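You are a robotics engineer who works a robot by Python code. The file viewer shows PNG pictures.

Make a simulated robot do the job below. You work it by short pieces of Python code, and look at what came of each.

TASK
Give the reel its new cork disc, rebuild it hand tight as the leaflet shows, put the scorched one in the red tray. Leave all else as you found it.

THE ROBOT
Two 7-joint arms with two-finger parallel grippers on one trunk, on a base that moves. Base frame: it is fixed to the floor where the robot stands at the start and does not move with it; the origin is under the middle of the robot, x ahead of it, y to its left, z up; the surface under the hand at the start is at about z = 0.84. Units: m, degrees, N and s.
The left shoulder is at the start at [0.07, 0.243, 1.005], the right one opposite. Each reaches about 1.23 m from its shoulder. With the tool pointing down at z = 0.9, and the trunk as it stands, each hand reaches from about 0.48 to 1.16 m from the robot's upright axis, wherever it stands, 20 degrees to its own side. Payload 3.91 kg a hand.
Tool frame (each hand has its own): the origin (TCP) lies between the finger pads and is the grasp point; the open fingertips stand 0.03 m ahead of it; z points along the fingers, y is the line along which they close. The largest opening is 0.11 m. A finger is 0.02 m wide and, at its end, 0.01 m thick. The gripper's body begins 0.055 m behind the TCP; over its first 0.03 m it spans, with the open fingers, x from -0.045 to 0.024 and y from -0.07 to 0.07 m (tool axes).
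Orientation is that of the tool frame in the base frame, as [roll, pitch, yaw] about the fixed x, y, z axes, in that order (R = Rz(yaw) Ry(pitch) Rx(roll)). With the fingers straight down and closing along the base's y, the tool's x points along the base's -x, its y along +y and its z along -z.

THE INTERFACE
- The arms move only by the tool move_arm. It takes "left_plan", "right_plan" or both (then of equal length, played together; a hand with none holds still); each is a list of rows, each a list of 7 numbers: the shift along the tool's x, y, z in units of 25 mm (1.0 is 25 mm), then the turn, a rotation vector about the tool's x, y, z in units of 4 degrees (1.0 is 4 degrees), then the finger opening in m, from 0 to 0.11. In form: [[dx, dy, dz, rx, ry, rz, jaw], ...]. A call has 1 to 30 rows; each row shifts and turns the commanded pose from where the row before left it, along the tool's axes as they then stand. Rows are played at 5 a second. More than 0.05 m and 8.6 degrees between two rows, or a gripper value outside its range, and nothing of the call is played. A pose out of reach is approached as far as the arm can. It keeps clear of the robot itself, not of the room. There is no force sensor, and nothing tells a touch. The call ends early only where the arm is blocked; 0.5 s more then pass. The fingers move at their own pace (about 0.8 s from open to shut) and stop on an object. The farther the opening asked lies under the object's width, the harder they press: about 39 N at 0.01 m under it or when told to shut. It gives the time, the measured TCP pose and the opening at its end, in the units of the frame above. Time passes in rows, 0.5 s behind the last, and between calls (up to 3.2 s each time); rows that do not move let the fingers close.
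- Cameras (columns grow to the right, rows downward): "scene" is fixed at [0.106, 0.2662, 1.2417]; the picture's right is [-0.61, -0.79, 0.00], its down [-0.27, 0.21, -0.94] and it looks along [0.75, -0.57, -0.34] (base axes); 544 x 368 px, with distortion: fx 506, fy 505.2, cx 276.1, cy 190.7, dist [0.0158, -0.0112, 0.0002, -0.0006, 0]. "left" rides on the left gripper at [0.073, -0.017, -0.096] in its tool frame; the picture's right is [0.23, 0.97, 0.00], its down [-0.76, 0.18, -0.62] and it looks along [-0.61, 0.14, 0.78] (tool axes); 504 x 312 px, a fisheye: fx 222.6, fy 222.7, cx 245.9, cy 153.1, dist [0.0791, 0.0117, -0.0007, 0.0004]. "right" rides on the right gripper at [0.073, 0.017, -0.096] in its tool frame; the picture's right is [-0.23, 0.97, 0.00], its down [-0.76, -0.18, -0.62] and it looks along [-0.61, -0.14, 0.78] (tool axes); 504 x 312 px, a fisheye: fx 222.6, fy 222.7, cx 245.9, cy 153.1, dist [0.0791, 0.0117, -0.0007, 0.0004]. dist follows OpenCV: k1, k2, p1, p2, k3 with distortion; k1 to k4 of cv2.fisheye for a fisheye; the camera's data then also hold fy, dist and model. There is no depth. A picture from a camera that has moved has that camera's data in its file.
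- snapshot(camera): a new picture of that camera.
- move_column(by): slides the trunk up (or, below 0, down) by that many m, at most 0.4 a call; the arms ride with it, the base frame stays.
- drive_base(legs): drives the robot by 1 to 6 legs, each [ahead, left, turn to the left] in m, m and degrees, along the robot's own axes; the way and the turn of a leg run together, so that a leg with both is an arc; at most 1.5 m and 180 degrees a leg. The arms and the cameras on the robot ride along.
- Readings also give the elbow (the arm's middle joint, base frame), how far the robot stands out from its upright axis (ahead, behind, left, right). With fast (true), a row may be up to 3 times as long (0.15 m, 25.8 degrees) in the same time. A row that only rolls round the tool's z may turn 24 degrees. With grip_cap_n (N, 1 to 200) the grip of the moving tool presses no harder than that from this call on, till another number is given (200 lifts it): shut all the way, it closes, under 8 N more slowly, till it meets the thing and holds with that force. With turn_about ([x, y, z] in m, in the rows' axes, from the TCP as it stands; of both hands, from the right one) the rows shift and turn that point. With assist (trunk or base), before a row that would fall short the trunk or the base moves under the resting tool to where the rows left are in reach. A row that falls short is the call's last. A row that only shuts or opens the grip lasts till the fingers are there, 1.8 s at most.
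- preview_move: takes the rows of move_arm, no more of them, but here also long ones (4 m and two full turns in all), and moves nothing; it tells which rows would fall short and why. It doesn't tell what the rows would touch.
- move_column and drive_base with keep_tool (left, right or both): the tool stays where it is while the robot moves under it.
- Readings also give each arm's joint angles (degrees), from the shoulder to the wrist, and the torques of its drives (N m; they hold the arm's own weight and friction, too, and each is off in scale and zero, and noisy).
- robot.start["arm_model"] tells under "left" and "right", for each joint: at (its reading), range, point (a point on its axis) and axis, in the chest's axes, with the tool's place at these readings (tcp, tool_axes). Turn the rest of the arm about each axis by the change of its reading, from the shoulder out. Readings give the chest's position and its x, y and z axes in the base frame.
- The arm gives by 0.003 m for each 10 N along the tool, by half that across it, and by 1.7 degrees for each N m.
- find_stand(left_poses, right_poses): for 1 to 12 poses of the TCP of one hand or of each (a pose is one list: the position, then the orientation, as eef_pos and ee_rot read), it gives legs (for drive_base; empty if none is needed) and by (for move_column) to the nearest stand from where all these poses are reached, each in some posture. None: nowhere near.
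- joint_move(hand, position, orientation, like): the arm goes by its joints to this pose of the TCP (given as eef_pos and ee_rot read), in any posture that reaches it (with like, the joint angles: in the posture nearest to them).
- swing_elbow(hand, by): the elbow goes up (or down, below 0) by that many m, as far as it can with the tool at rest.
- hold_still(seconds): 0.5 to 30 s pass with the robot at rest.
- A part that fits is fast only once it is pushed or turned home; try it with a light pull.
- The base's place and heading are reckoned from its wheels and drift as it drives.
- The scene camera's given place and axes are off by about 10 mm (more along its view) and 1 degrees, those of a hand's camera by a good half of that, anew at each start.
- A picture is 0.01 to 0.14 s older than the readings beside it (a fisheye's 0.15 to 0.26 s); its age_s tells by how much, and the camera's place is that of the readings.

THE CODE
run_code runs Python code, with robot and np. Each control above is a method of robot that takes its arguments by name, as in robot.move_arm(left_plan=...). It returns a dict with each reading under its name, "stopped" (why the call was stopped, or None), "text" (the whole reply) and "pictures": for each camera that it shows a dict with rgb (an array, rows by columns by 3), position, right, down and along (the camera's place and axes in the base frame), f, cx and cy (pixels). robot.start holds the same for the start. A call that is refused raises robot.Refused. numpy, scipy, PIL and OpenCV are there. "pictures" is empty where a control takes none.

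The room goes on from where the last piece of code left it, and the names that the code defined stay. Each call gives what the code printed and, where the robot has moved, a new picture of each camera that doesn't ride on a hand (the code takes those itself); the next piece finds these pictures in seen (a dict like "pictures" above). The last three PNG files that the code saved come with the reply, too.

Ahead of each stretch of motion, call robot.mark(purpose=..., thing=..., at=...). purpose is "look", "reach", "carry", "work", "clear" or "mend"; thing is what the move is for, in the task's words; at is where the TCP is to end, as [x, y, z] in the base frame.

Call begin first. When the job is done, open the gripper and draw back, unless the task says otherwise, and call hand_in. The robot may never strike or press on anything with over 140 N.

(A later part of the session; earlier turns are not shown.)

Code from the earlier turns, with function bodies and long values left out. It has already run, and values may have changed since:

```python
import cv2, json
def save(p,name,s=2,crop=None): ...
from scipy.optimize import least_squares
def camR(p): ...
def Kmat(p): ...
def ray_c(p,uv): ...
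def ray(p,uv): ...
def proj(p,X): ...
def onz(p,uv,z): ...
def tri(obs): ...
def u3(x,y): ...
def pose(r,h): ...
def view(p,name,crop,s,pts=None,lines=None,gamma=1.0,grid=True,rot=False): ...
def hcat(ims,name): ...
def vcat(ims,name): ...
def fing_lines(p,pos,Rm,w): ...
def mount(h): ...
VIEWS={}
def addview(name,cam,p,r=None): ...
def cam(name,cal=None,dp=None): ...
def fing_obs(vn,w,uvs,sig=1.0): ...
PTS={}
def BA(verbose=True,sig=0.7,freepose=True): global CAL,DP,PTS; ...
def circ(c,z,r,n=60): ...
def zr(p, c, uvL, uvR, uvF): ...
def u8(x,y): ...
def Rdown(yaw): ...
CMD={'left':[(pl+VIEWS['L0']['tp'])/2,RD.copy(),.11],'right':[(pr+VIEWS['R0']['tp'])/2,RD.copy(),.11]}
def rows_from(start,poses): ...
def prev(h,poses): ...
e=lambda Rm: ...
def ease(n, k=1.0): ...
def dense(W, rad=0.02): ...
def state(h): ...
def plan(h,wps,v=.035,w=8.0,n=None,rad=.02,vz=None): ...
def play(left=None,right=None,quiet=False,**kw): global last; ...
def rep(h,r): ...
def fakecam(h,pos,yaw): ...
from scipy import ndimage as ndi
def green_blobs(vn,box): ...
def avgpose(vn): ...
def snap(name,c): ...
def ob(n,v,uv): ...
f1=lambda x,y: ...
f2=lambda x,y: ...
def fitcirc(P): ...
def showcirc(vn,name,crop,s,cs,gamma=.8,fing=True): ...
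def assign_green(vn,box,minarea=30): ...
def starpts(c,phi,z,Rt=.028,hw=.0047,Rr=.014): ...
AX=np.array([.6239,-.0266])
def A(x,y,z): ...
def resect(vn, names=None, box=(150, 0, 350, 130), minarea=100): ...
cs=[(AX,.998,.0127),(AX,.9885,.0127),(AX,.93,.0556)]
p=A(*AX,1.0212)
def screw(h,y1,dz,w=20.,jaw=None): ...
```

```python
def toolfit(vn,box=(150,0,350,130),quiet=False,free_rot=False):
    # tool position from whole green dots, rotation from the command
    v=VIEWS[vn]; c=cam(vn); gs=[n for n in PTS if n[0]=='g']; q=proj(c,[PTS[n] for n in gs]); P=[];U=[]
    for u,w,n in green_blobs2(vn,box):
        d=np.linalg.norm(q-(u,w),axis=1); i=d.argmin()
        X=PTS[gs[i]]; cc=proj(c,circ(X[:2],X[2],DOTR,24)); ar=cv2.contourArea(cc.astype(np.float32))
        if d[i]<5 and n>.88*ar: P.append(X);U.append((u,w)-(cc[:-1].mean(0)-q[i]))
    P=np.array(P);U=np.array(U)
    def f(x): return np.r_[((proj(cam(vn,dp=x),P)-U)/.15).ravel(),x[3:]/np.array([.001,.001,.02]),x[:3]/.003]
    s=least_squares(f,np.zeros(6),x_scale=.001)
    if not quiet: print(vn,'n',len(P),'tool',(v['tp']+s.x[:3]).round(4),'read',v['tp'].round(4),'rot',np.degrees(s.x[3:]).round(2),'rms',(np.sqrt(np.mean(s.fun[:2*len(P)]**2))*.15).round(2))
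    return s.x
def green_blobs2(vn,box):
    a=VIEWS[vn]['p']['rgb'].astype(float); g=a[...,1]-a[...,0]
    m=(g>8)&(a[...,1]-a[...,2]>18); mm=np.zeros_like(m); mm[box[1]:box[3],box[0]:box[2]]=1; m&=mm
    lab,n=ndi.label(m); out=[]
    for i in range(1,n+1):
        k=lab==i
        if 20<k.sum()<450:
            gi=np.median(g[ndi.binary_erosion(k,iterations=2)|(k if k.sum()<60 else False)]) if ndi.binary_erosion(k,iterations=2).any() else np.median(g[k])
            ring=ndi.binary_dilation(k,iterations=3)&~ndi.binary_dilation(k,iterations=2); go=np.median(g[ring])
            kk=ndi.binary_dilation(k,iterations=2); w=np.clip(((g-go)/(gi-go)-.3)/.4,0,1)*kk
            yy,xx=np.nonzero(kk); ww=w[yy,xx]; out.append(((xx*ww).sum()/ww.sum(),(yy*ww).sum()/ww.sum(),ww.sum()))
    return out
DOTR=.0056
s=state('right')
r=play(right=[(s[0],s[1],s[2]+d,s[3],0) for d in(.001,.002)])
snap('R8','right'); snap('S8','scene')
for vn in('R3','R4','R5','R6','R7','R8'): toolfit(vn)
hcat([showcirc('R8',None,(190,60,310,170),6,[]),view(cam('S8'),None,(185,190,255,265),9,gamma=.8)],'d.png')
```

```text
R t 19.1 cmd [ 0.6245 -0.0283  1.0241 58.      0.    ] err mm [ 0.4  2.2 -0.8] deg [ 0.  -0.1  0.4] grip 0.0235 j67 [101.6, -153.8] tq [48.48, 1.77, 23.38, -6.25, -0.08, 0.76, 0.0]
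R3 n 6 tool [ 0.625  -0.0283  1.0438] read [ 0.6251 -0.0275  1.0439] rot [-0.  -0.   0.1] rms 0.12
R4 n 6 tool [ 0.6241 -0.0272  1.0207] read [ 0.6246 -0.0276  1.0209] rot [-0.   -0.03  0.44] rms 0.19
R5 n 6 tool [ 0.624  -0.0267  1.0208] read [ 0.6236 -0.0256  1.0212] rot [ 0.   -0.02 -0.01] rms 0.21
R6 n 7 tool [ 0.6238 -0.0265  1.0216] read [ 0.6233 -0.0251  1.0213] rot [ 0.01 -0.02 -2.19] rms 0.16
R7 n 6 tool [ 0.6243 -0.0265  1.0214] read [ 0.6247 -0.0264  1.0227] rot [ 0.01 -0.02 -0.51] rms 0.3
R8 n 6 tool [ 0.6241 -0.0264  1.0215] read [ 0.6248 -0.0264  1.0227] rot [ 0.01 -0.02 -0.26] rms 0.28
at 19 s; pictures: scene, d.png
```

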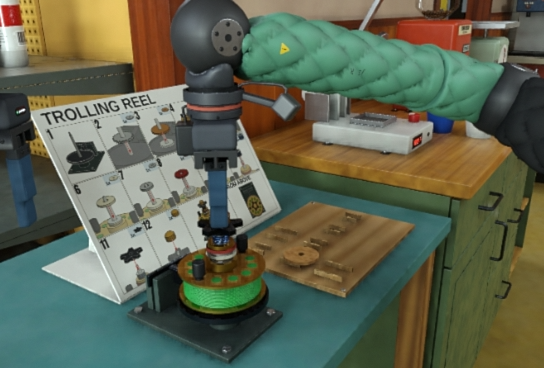

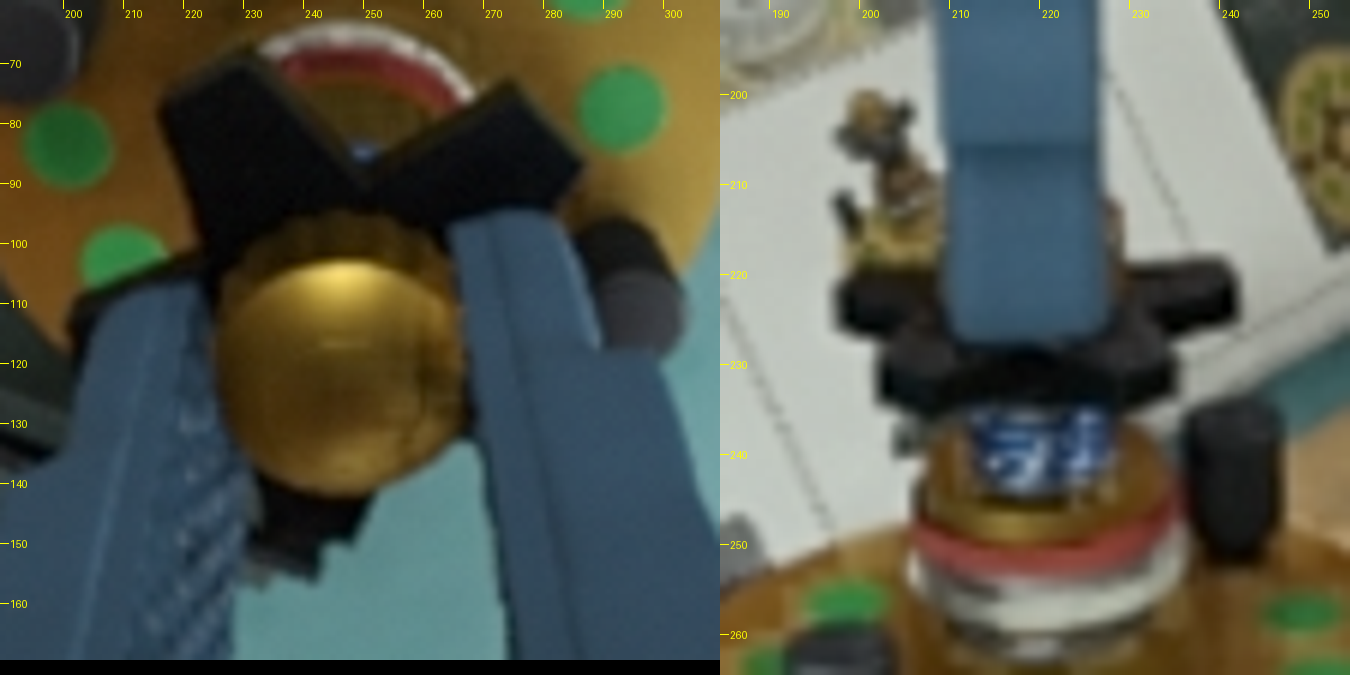

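```python
def snap(name,c,n=None):
    for _ in range(n or (1 if c=='scene' else 3)): r=robot.snapshot(camera=c)
    v=addview(name,c,r['pictures'][c],last); v['cmd']={h:state(h) for h in CMD}; avgpose(name); return v['p']
CAPTURN=320
x,y=state('right')[:2]
def setcmd_rows(h,rows): return rows
rows=[(x,y,1.0215,58,0.0),(x,y,1.0205,58,.035)]
r=play(right=rows+[(x,y,1.0205,58+(-264-58)*u,.035) for u in ease(17)]+[(x,y,1.0205,-264,0.)])
snap('R9','right'); toolfit('R9')
r=play(right=screw('right',62,.0028,w=22))
snap('R10','right'); snap('S10','scene'); toolfit('R10'); CAPTURN+=326
hcat([showcirc('R9',None,(190,60,310,170),5,[]),showcirc('R10',None,(190,60,310,170),5,[]),view(cam('S10'),None,(185,190,255,265),9,gamma=.8)],'d.png')
```

```text
R t 24.4 cmd [   0.6245   -0.0283    1.0205 -264.        0.    ] err mm [-1.   1.9  3.9] deg [ 0.  -0.  -0.1] grip 0.0239 j67 [73.4, 155.2] tq [36.75, -1.8, 13.78, -10.55, -0.68, -0.01, -0.01]
R9 n 6 tool [ 0.6241 -0.0265  1.0227] read [ 0.6238 -0.0259  1.0232] rot [-0.   -0.03  0.14] rms 0.21
R t 28.4 cmd [ 0.6245 -0.0283  1.0233 62.      0.    ] err mm [-0.6  4.6  1.6] deg [ 0.2 -0.2  0.2] grip 0.0236 j67 [102.1, -157.5] tq [43.44, 1.53, 19.46, -4.43, 0.13, 0.55, -0.01]
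R10 n 6 tool [ 0.624  -0.0268  1.0238] read [ 0.6234 -0.0251  1.0245] rot [ 0.01 -0.02 -1.64] rms 0.27
at 28 s; pictures: scene, d.png
```

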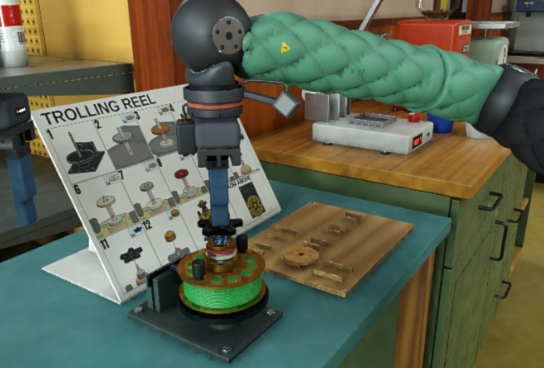

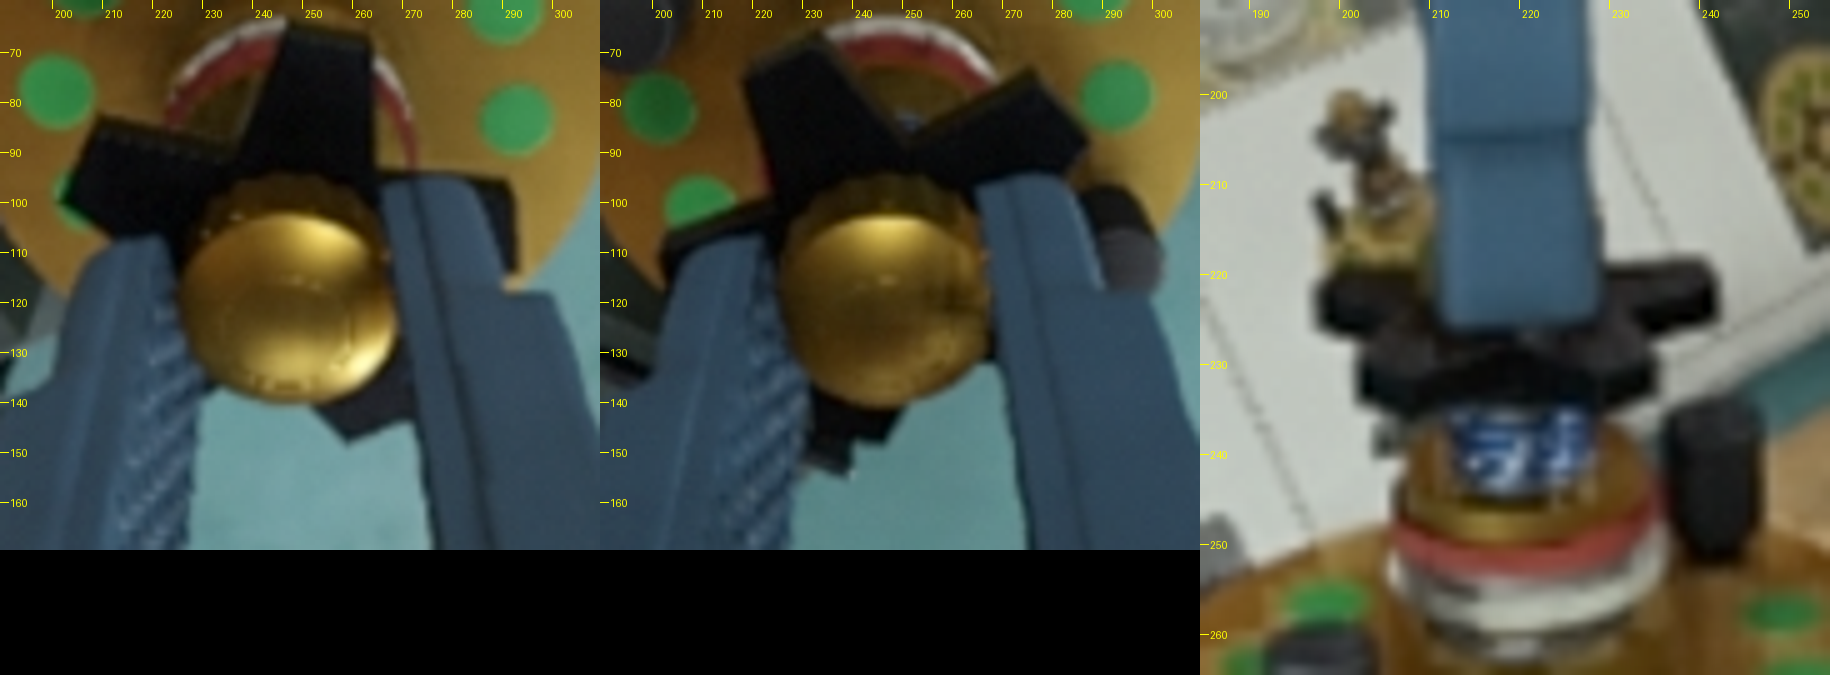

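```python
snap('R10b','right',1); toolfit('R10b'); print(VIEWS['R10b']['p']['age_s'])
s=state('right')
r=play(right=[(s[0],s[1],s[2]+d,s[3],0) for d in(.001,.002,.002)])
snap('R11','right',1); snap('S11','scene'); toolfit('R11')
hcat([showcirc('R11',None,(190,60,310,170),5,[]),view(cam('S11'),None,(185,190,255,265),9,gamma=.8)],'d.png')
```

```text
R10b n 6 tool [ 0.624  -0.0268  1.0237] read [ 0.6234 -0.0251  1.0245] rot [ 0.01 -0.02 -1.65] rms 0.27
0.188
R t 29.0 cmd [ 0.6245 -0.0283  1.0253 62.      0.    ] err mm [-0.6  4.6 -0.4] deg [ 0.2 -0.2  0.2] grip 0.0236 j67 [102.2, -157.3] tq [47.65, 0.13, 22.44, -4.29, 0.49, 0.2, -0.03]
R11 n 7 tool [ 0.6238 -0.0266  1.0245] read [ 0.6234 -0.0251  1.0245] rot [ 0.02 -0.06  0.25] rms 0.51
at 29 s; pictures: scene, d.png
```

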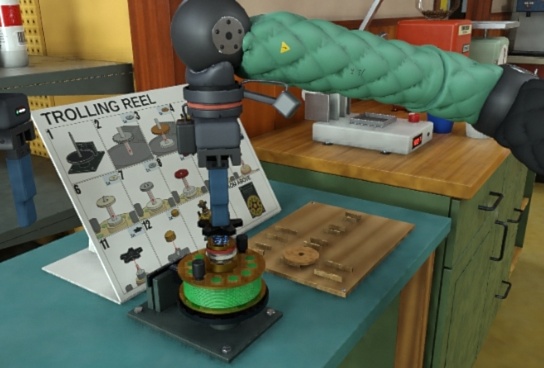

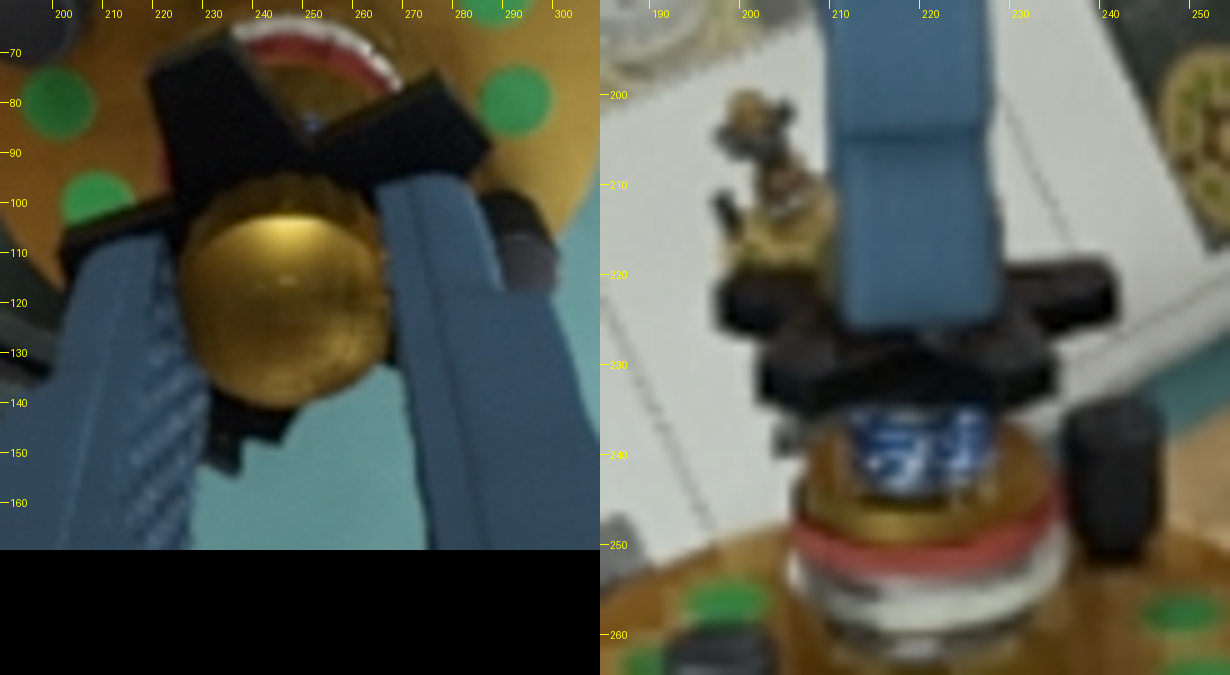

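```python
z=1.0217
rows=[(x,y,1.023,62,0.0),(x,y,z,62,.035)]
r=play(right=rows+[(x,y,z,62+(-264-62)*u,.035) for u in ease(17)]+[(x,y,z,-264,0.)])
snap('R12','right',1); toolfit('R12')
T=np.array(screw('right',62,.002,w=22)); T[-4:,2]+=np.array([.0005,.0012,.002,.0025])
r=play(right=np.r_[T,T[-1:]])
snap('R13','right',1); snap('S13','scene'); toolfit('R13'); CAPTURN+=326
hcat([showcirc('R12',None,(190,60,310,170),5,[]),showcirc('R13',None,(190,60,310,170),5,[]),view(cam('S13'),None,(185,190,255,265),9,gamma=.8)],'d.png')
```

```text
R t 33.7 cmd [   0.6245   -0.0283    1.0217 -264.        0.    ] err mm [-0.4  4.5  3.2] deg [-0.   0.2 -0.2] grip 0.0245 j67 [74.2, 155.6] tq [36.95, -3.66, 14.65, -8.8, 0.22, 0.06, -0.14]
R12 n 6 tool [ 0.6241 -0.0268  1.0239] read [ 0.6239 -0.0249  1.0247] rot [ 0.   -0.02  0.09] rms 0.21
R t 37.7 cmd [ 0.6245 -0.0283  1.0262 62.      0.    ] err mm [-1.1  2.5 -0.8] deg [-0.1 -0.  -0.2] grip 0.0241 j67 [102.7, -157.1] tq [46.75, 1.1, 20.96, -4.9, 0.16, 0.08, 0.03]
R13 n 6 tool [ 0.6242 -0.0264  1.0248] read [ 0.6241 -0.0258  1.0252] rot [ 0.01 -0.02 -1.32] rms 0.28
at 38 s; pictures: scene, d.png
```

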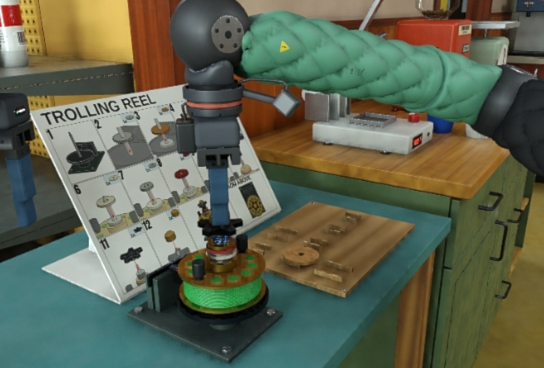

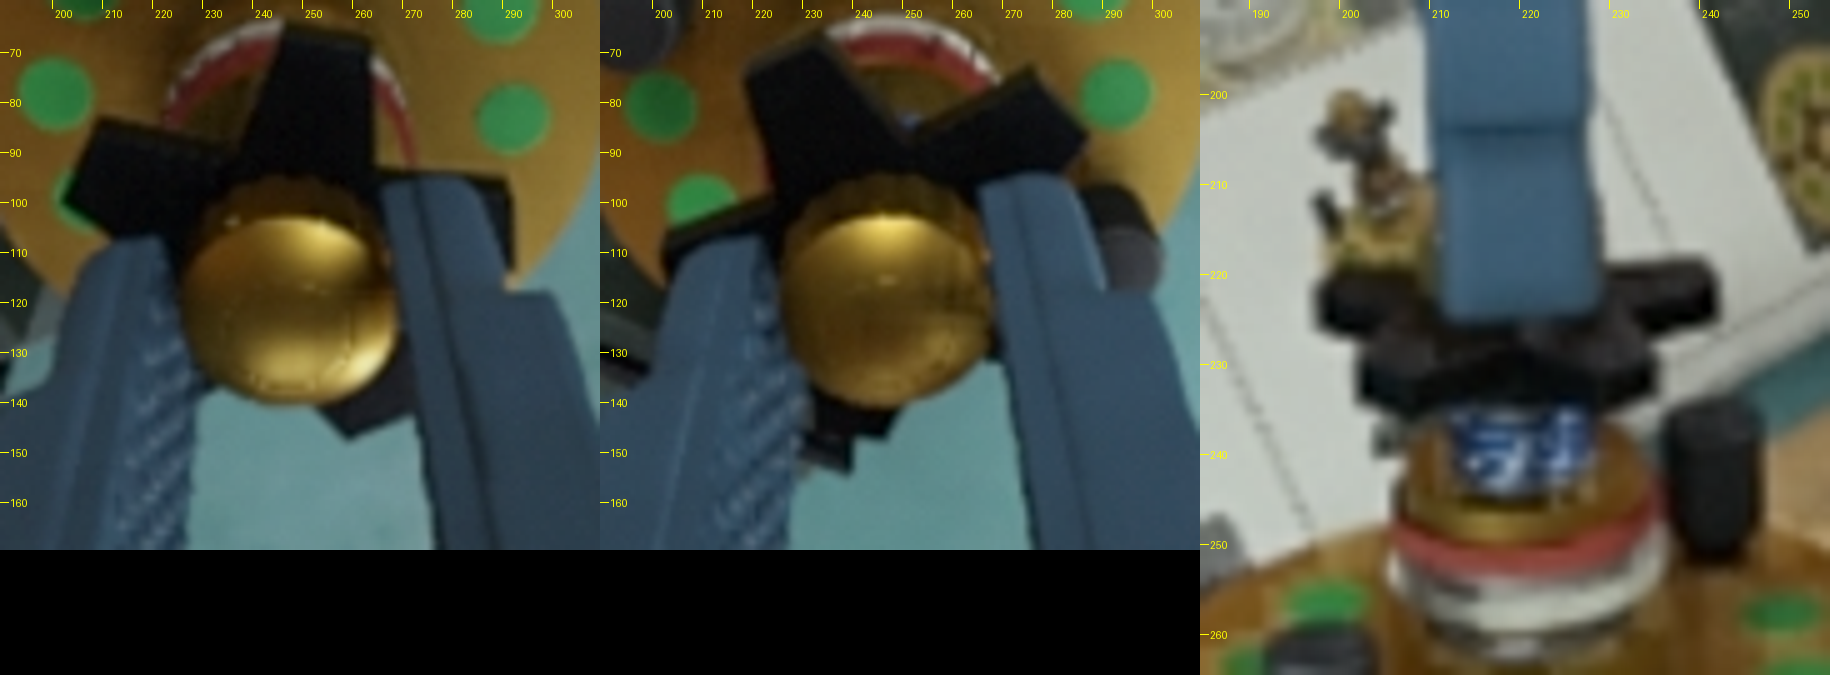

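```python
snap('L13','left',1)
for vn in('L3','L7','L13'): print(vn,VIEWS[vn]['tp'])
hcat([view(cam(v),None,(20,115,75,170),11,gamma=.7) for v in('L3','L7','L13')],'d.png')
hcat([view(cam(v),None,(195,200,245,240),12,gamma=.7) for v in('S3','S4','S6')],'e.png')
```

```text
L3 [0.6898 0.2139 1.06  ]
L7 [0.6898 0.214  1.0599]
L13 [0.6892 0.2136 1.0614]
at 38 s; pictures: d.png, e.png
```

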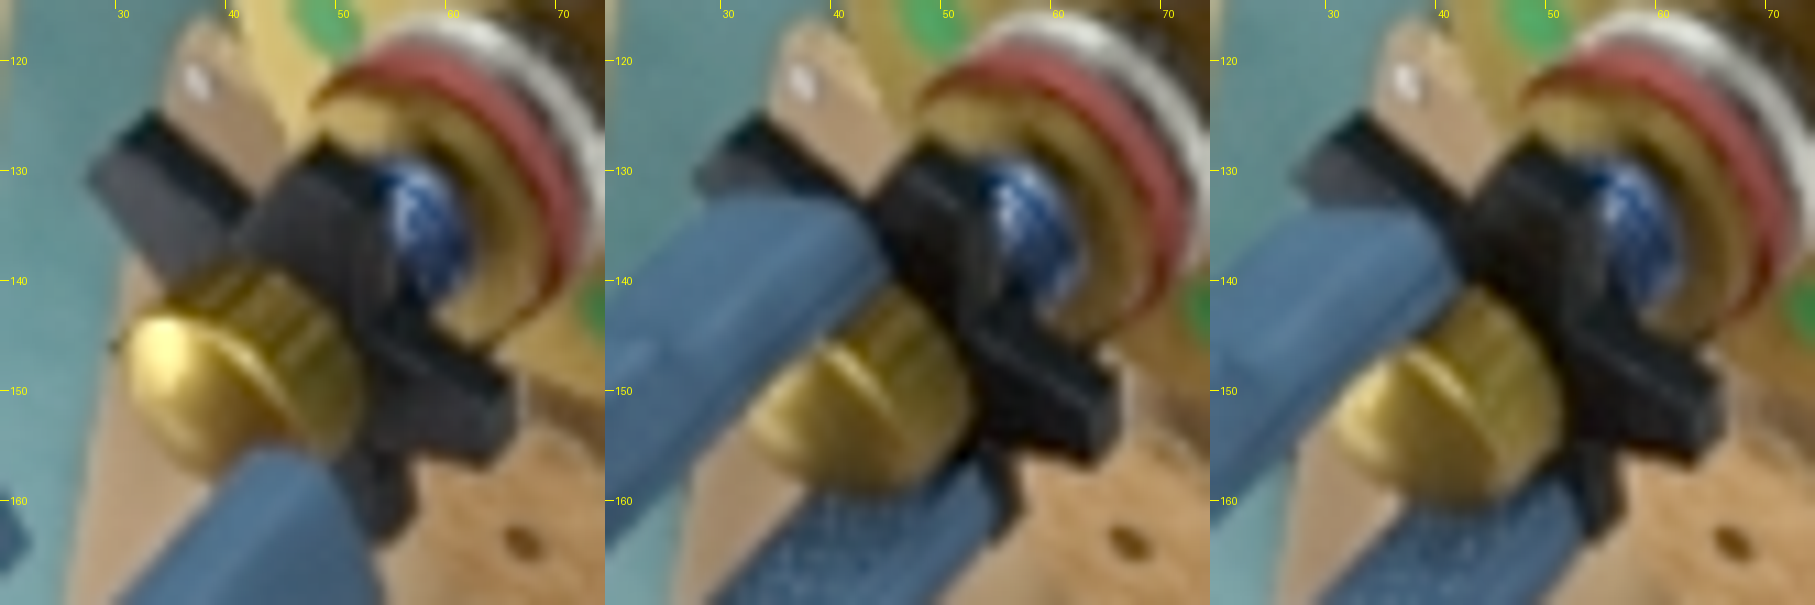

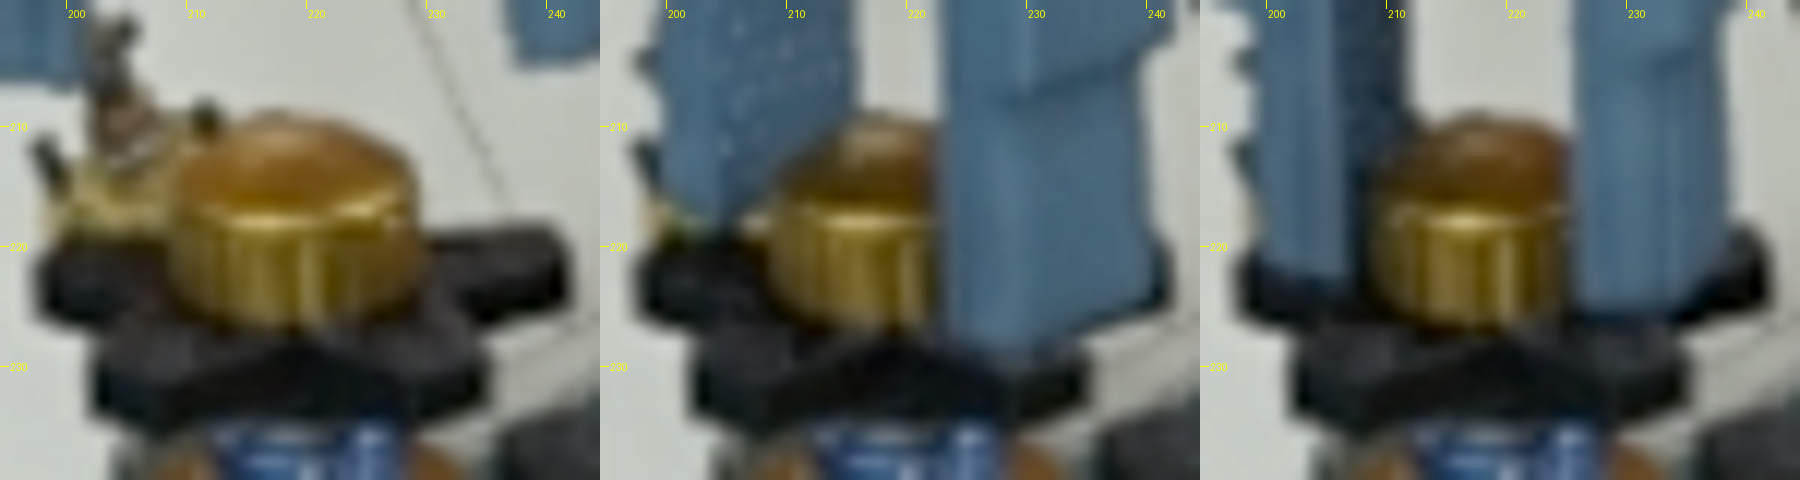

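```python
PITCH=.00125
def stroke(z,y0=-264,y1=62,opn=.035,pull=.0025,tag='',hold=0.):
    # release, wind back, regrip at commanded height z, turn anticlockwise
    s=state('right'); x,y=s[:2]
    rows=[(x,y,(s[2]+z)/2,s[3],hold),(x,y,z,s[3],opn)]
    r=play(right=rows+[(x,y,z,s[3]+(y0-s[3])*u,opn) for u in ease(17)]+[(x,y,z,y0,hold)])
    snap('Ra'+tag,'right',1); toolfit('Ra'+tag)
    T=np.array(screw('right',y1,PITCH*(y1-y0)/360+.0003,w=22)); T[-4:,2]+=np.array([.2,.5,.8,1])*pull
    r=play(right=T)
    snap('Rb'+tag,'right',1); snap('Sb'+tag,'scene'); snap('Lb'+tag,'left',1); toolfit('Rb'+tag)
    hcat([showcirc('Rb'+tag,None,(190,60,310,170),5,[]),view(cam('Sb'+tag),None,(185,190,255,265),8,gamma=.8),view(cam('Lb'+tag),None,(20,115,75,170),11,gamma=.7)],'d.png')
stroke(1.0226,tag='4'); CAPTURN+=326
```

```text
R t 42.3 cmd [   0.6245   -0.0283    1.0226 -264.        0.    ] err mm [-0.7  2.1  2.7] deg [-0.3  0.2 -0. ] grip 0.0248 j67 [74.5, 155.7] tq [37.16, -2.77, 15.18, -8.99, 0.04, 0.0, -0.07]
Ra4 n 6 tool [ 0.6241 -0.0267  1.024 ] read [ 0.6235 -0.0262  1.0245] rot [ 0.   -0.03  0.06] rms 0.22
R t 46.4 cmd [ 0.6245 -0.0283  1.0265 62.      0.    ] err mm [-0.4  1.2  0.1] deg [-0.1  0.   0. ] grip 0.0248 j67 [102.9, -157.2] tq [45.77, 1.03, 20.98, -4.26, 0.41, 0.57, -0.14]
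Rb4 n 6 tool [ 0.6239 -0.0268  1.025 ] read [ 0.6242 -0.0264  1.0263] rot [ 0.01 -0.02 -0.37] rms 0.27
at 46 s; pictures: scene, d.png
```

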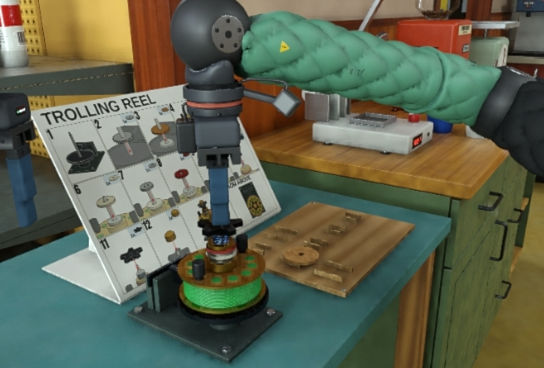

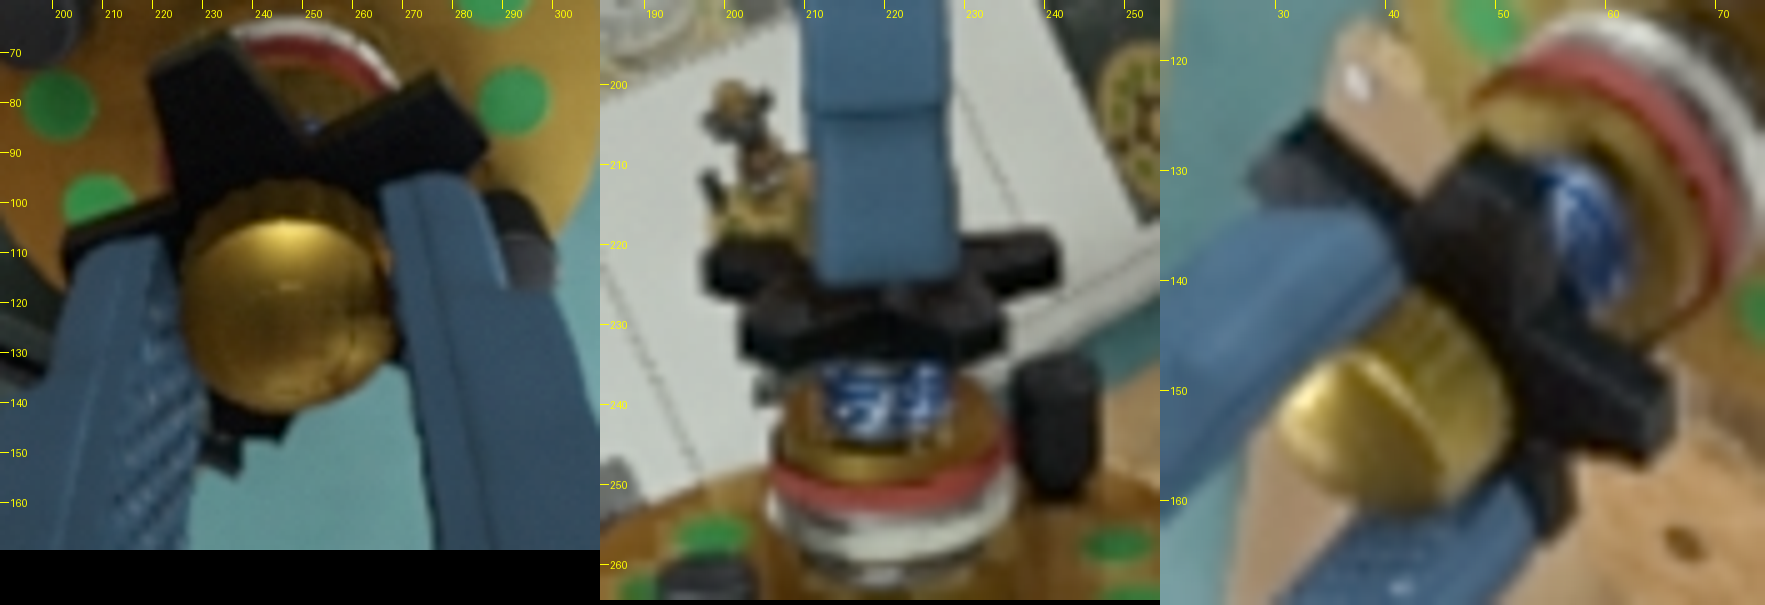

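```python
stroke(1.0238,tag='5'); CAPTURN+=326
```

```text
R t 51.1 cmd [   0.6245   -0.0283    1.0238 -264.        0.    ] err mm [-1.4  1.7  2.9] deg [-0.1  0.3  0.1] grip 0.0246 j67 [75.1, 155.6] tq [36.79, -1.83, 14.17, -8.91, -0.1, 0.22, -0.02]
Ra5 n 6 tool [ 0.6241 -0.0264  1.0263] read [ 0.6238 -0.0266  1.0267] rot [ 0.   -0.02  0.02] rms 0.19
R t 55.1 cmd [ 0.6245 -0.0283  1.0277 62.      0.    ] err mm [-0.8  1.3  1.9] deg [-0.1  0.2  0.3] grip 0.0244 j67 [103.3, -157.3] tq [42.43, 0.17, 18.24, -4.5, 0.09, 0.15, -0.05]
Rb5 n 6 tool [ 0.624  -0.0267  1.0283] read [ 0.6238 -0.0265  1.029 ] rot [ 0.01 -0.02 -1.22] rms 0.25
at 55 s; pictures: scene, d.png
```

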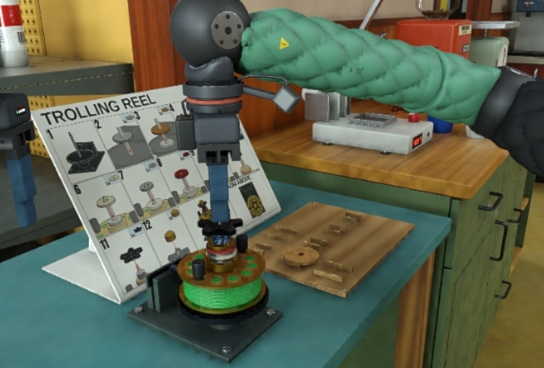

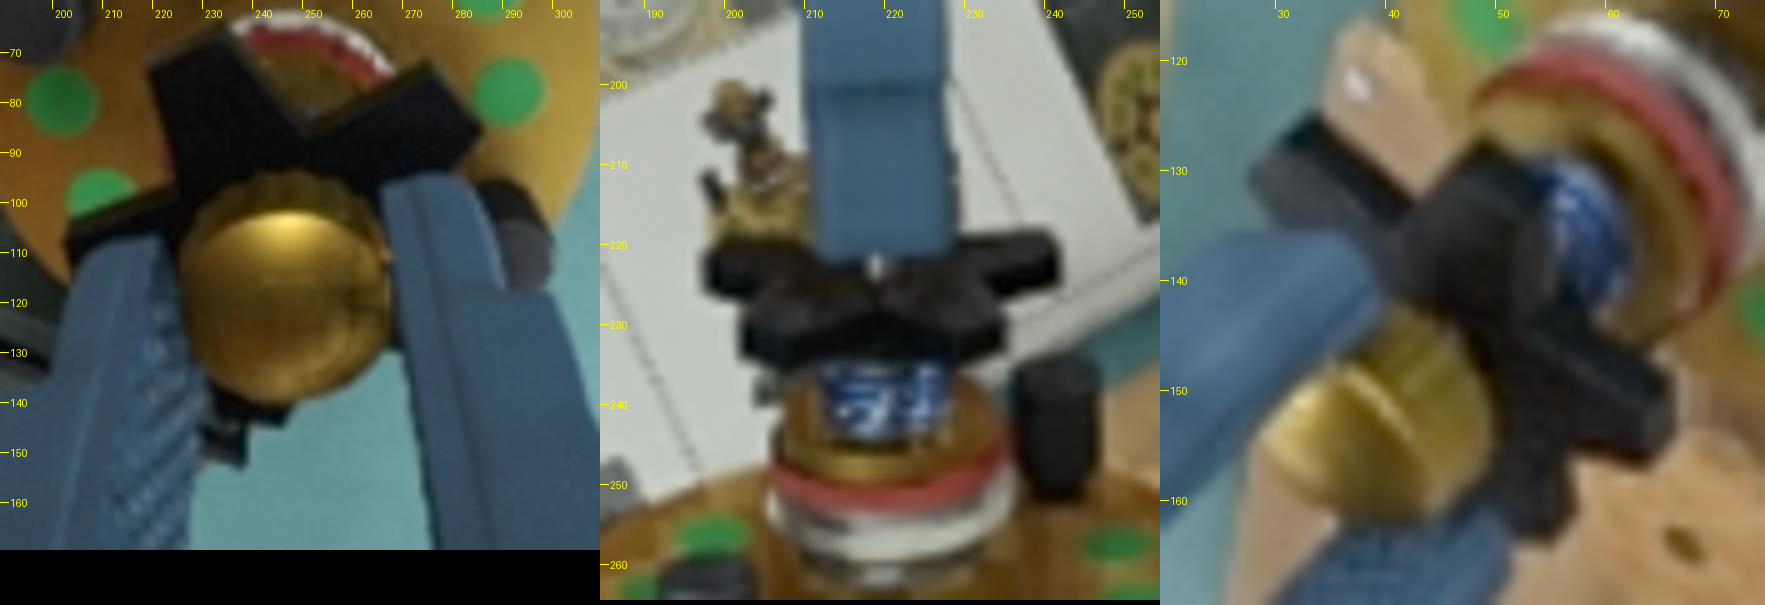

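```python
B0=np.array([.5739,-.2016]); EXb=np.array([np.cos(np.radians(18.9)),np.sin(np.radians(18.9))]); EYb=np.array([EXb[1],-EXb[0]])
def brd(a,b): return B0+a*EXb+b*EYb
def tobrd(p): d=np.array(p)[...,:2]-B0; return np.stack([d@EXb,d@EYb],-1)
BIAS=np.array([-.0005,.0018,.0018])
SPOT={'cap':brd(.045,.125)}
print(SPOT)
robot.mark(purpose='carry',thing='cap nut to the parts board',at=[*map(float,SPOT['cap']),.878])
s=state('right')
r=play(right=[(s[0],s[1],s[2]+d,62,0.) for d in(.002,.005,.010)])
assert r['right_eef_pos'][2]>s[2]+.008
c=A(*SPOT['cap'],0)
W=[(s[0],s[1],1.065,55,0),(c[0],c[1]+.10,1.06,-20,0),(c[0],c[1],.96,-85,0),(c[0],c[1],.8860,-100,0)]
try: r=play(right=plan('right',W,w=14,rad=[.015,.06,.04]))
except robot.Refused as ex:
    print('refused',ex); W=[(s[0],s[1],1.065,60,0),(c[0],c[1]+.10,1.06,15,0),(c[0],c[1],.96,-35,0),(c[0],c[1],.8860,-50,0)]
    r=play(right=plan('right',W,w=8.4,rad=[.015,.06,.04]))
snap('R20','right',1); snap('S20','scene'); snap('L20','left',1)
save(VIEWS['R20']['p'],'a.png',3)
hcat([view(cam('S20'),None,(185,190,255,265),10,gamma=.8),view(cam('L20'),None,(20,105,85,170),11,gamma=.7)],'d.png')
```

```text
{'cap': array([ 0.657 , -0.3053])}
R t 55.9 cmd [ 0.6245 -0.0283  1.0377 62.      0.    ] err mm [-2.4  2.1  3.2] deg [ 0.   0.1 -0.1] grip 0.0244 j67 [103.8, -157.1] tq [41.63, -0.38, 17.21, -4.58, 0.1, 0.11, -0.05]
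refused row 3 steps farther than a row can; nothing moved
R t 60.4 cmd [  0.6575  -0.3071   0.886  -50.       0.    ] err mm [-1.6  3.2  2.4] deg [ 0.   0.3 -0.2] grip 0.0244 j67 [92.9, -72.4] tq [33.87, -3.59, 18.18, -1.17, -0.1, -0.01, -0.02]
at 60 s; pictures: scene, a.png, d.png
```

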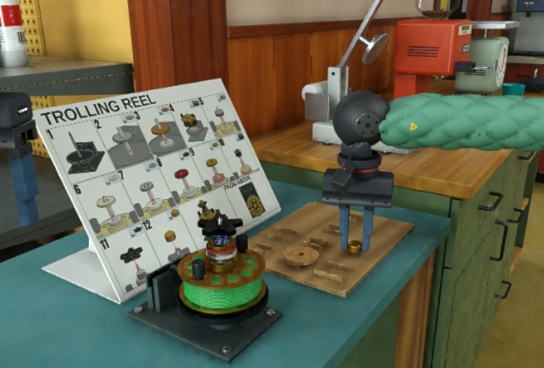

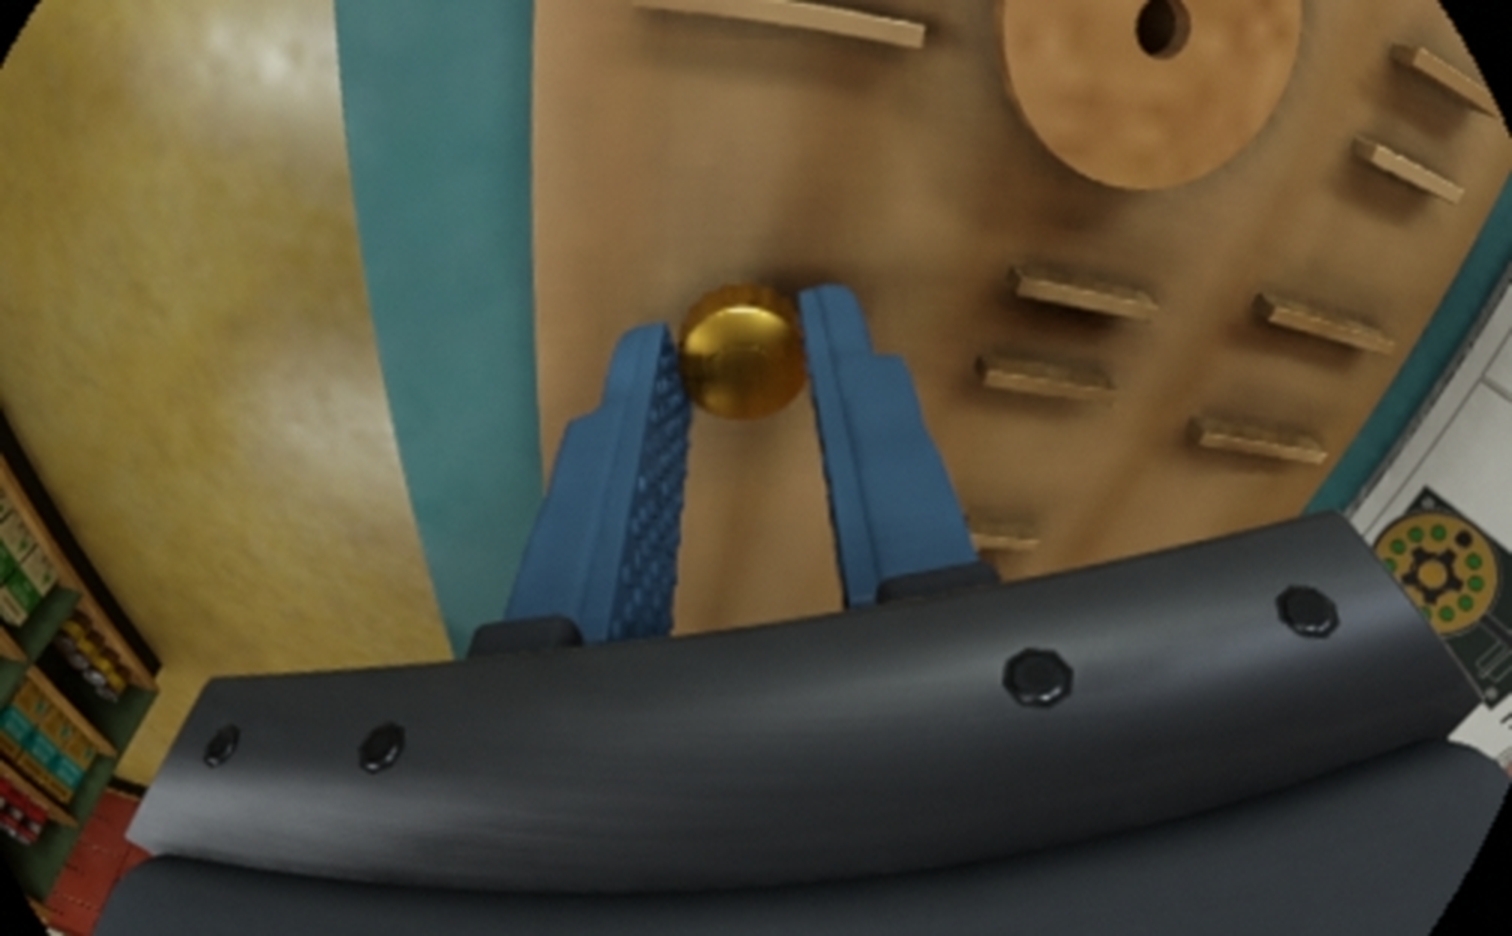

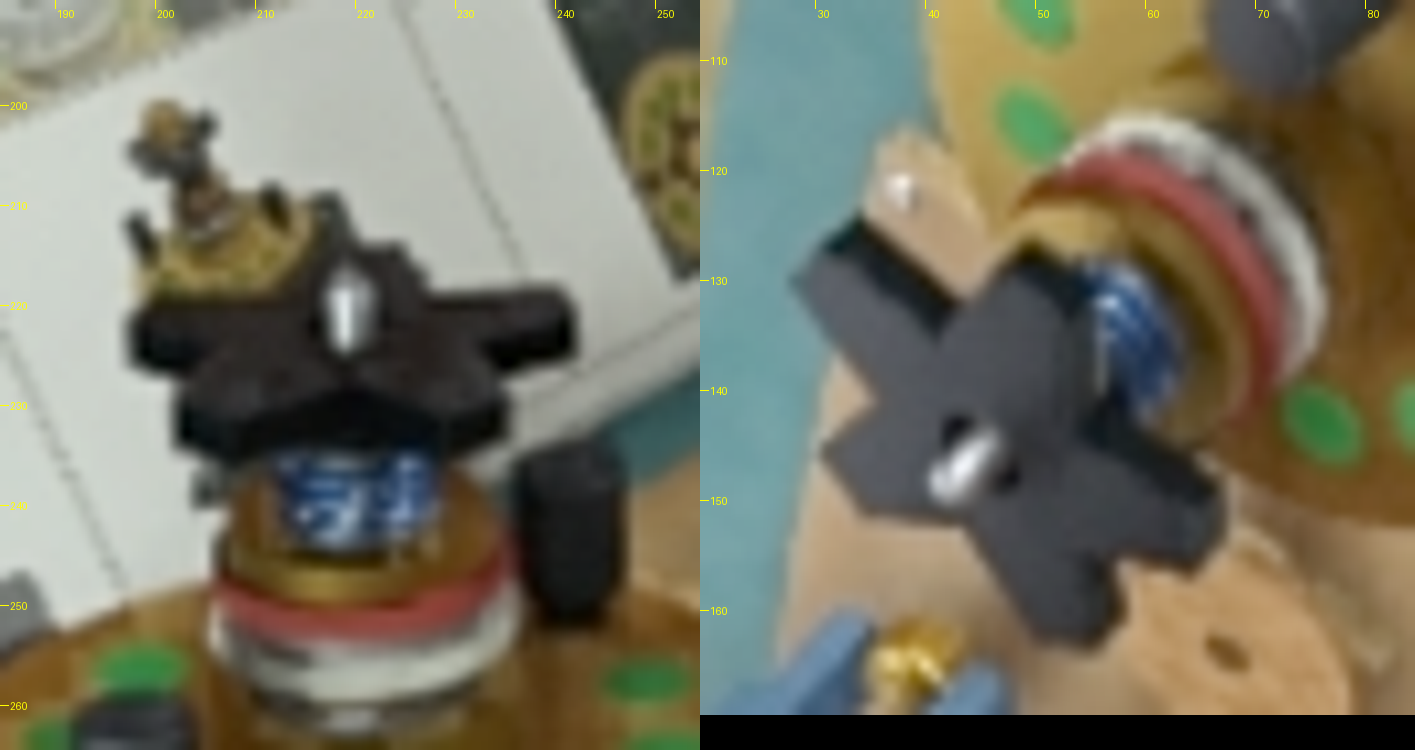

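```python
s=state('right')
r=play(right=[(s[0],s[1],z,s[3],0.) for z in(.882,.878,.876,.8750)])
snap('R21','right',1); snap('S21','scene')
hcat([view(cam('R20'),None,(200,70,300,160),6),view(cam('R21'),None,(200,70,300,160),6),view(cam('S21'),None,(330,220,385,270),10)],'d.png')
view(cam('R20'),'e.png',(200,0,504,200),6)
```

```text
R t 61.4 cmd [  0.6575  -0.3071   0.875  -50.       0.    ] err mm [-1.1  3.1  6. ] deg [ 0.  -0.  -0.1] grip 0.0244 j67 [92.3, -72.5] tq [28.86, -3.68, 14.03, -1.11, -0.23, -0.65, -0.04]
at 61 s; pictures: scene, d.png, e.png
```

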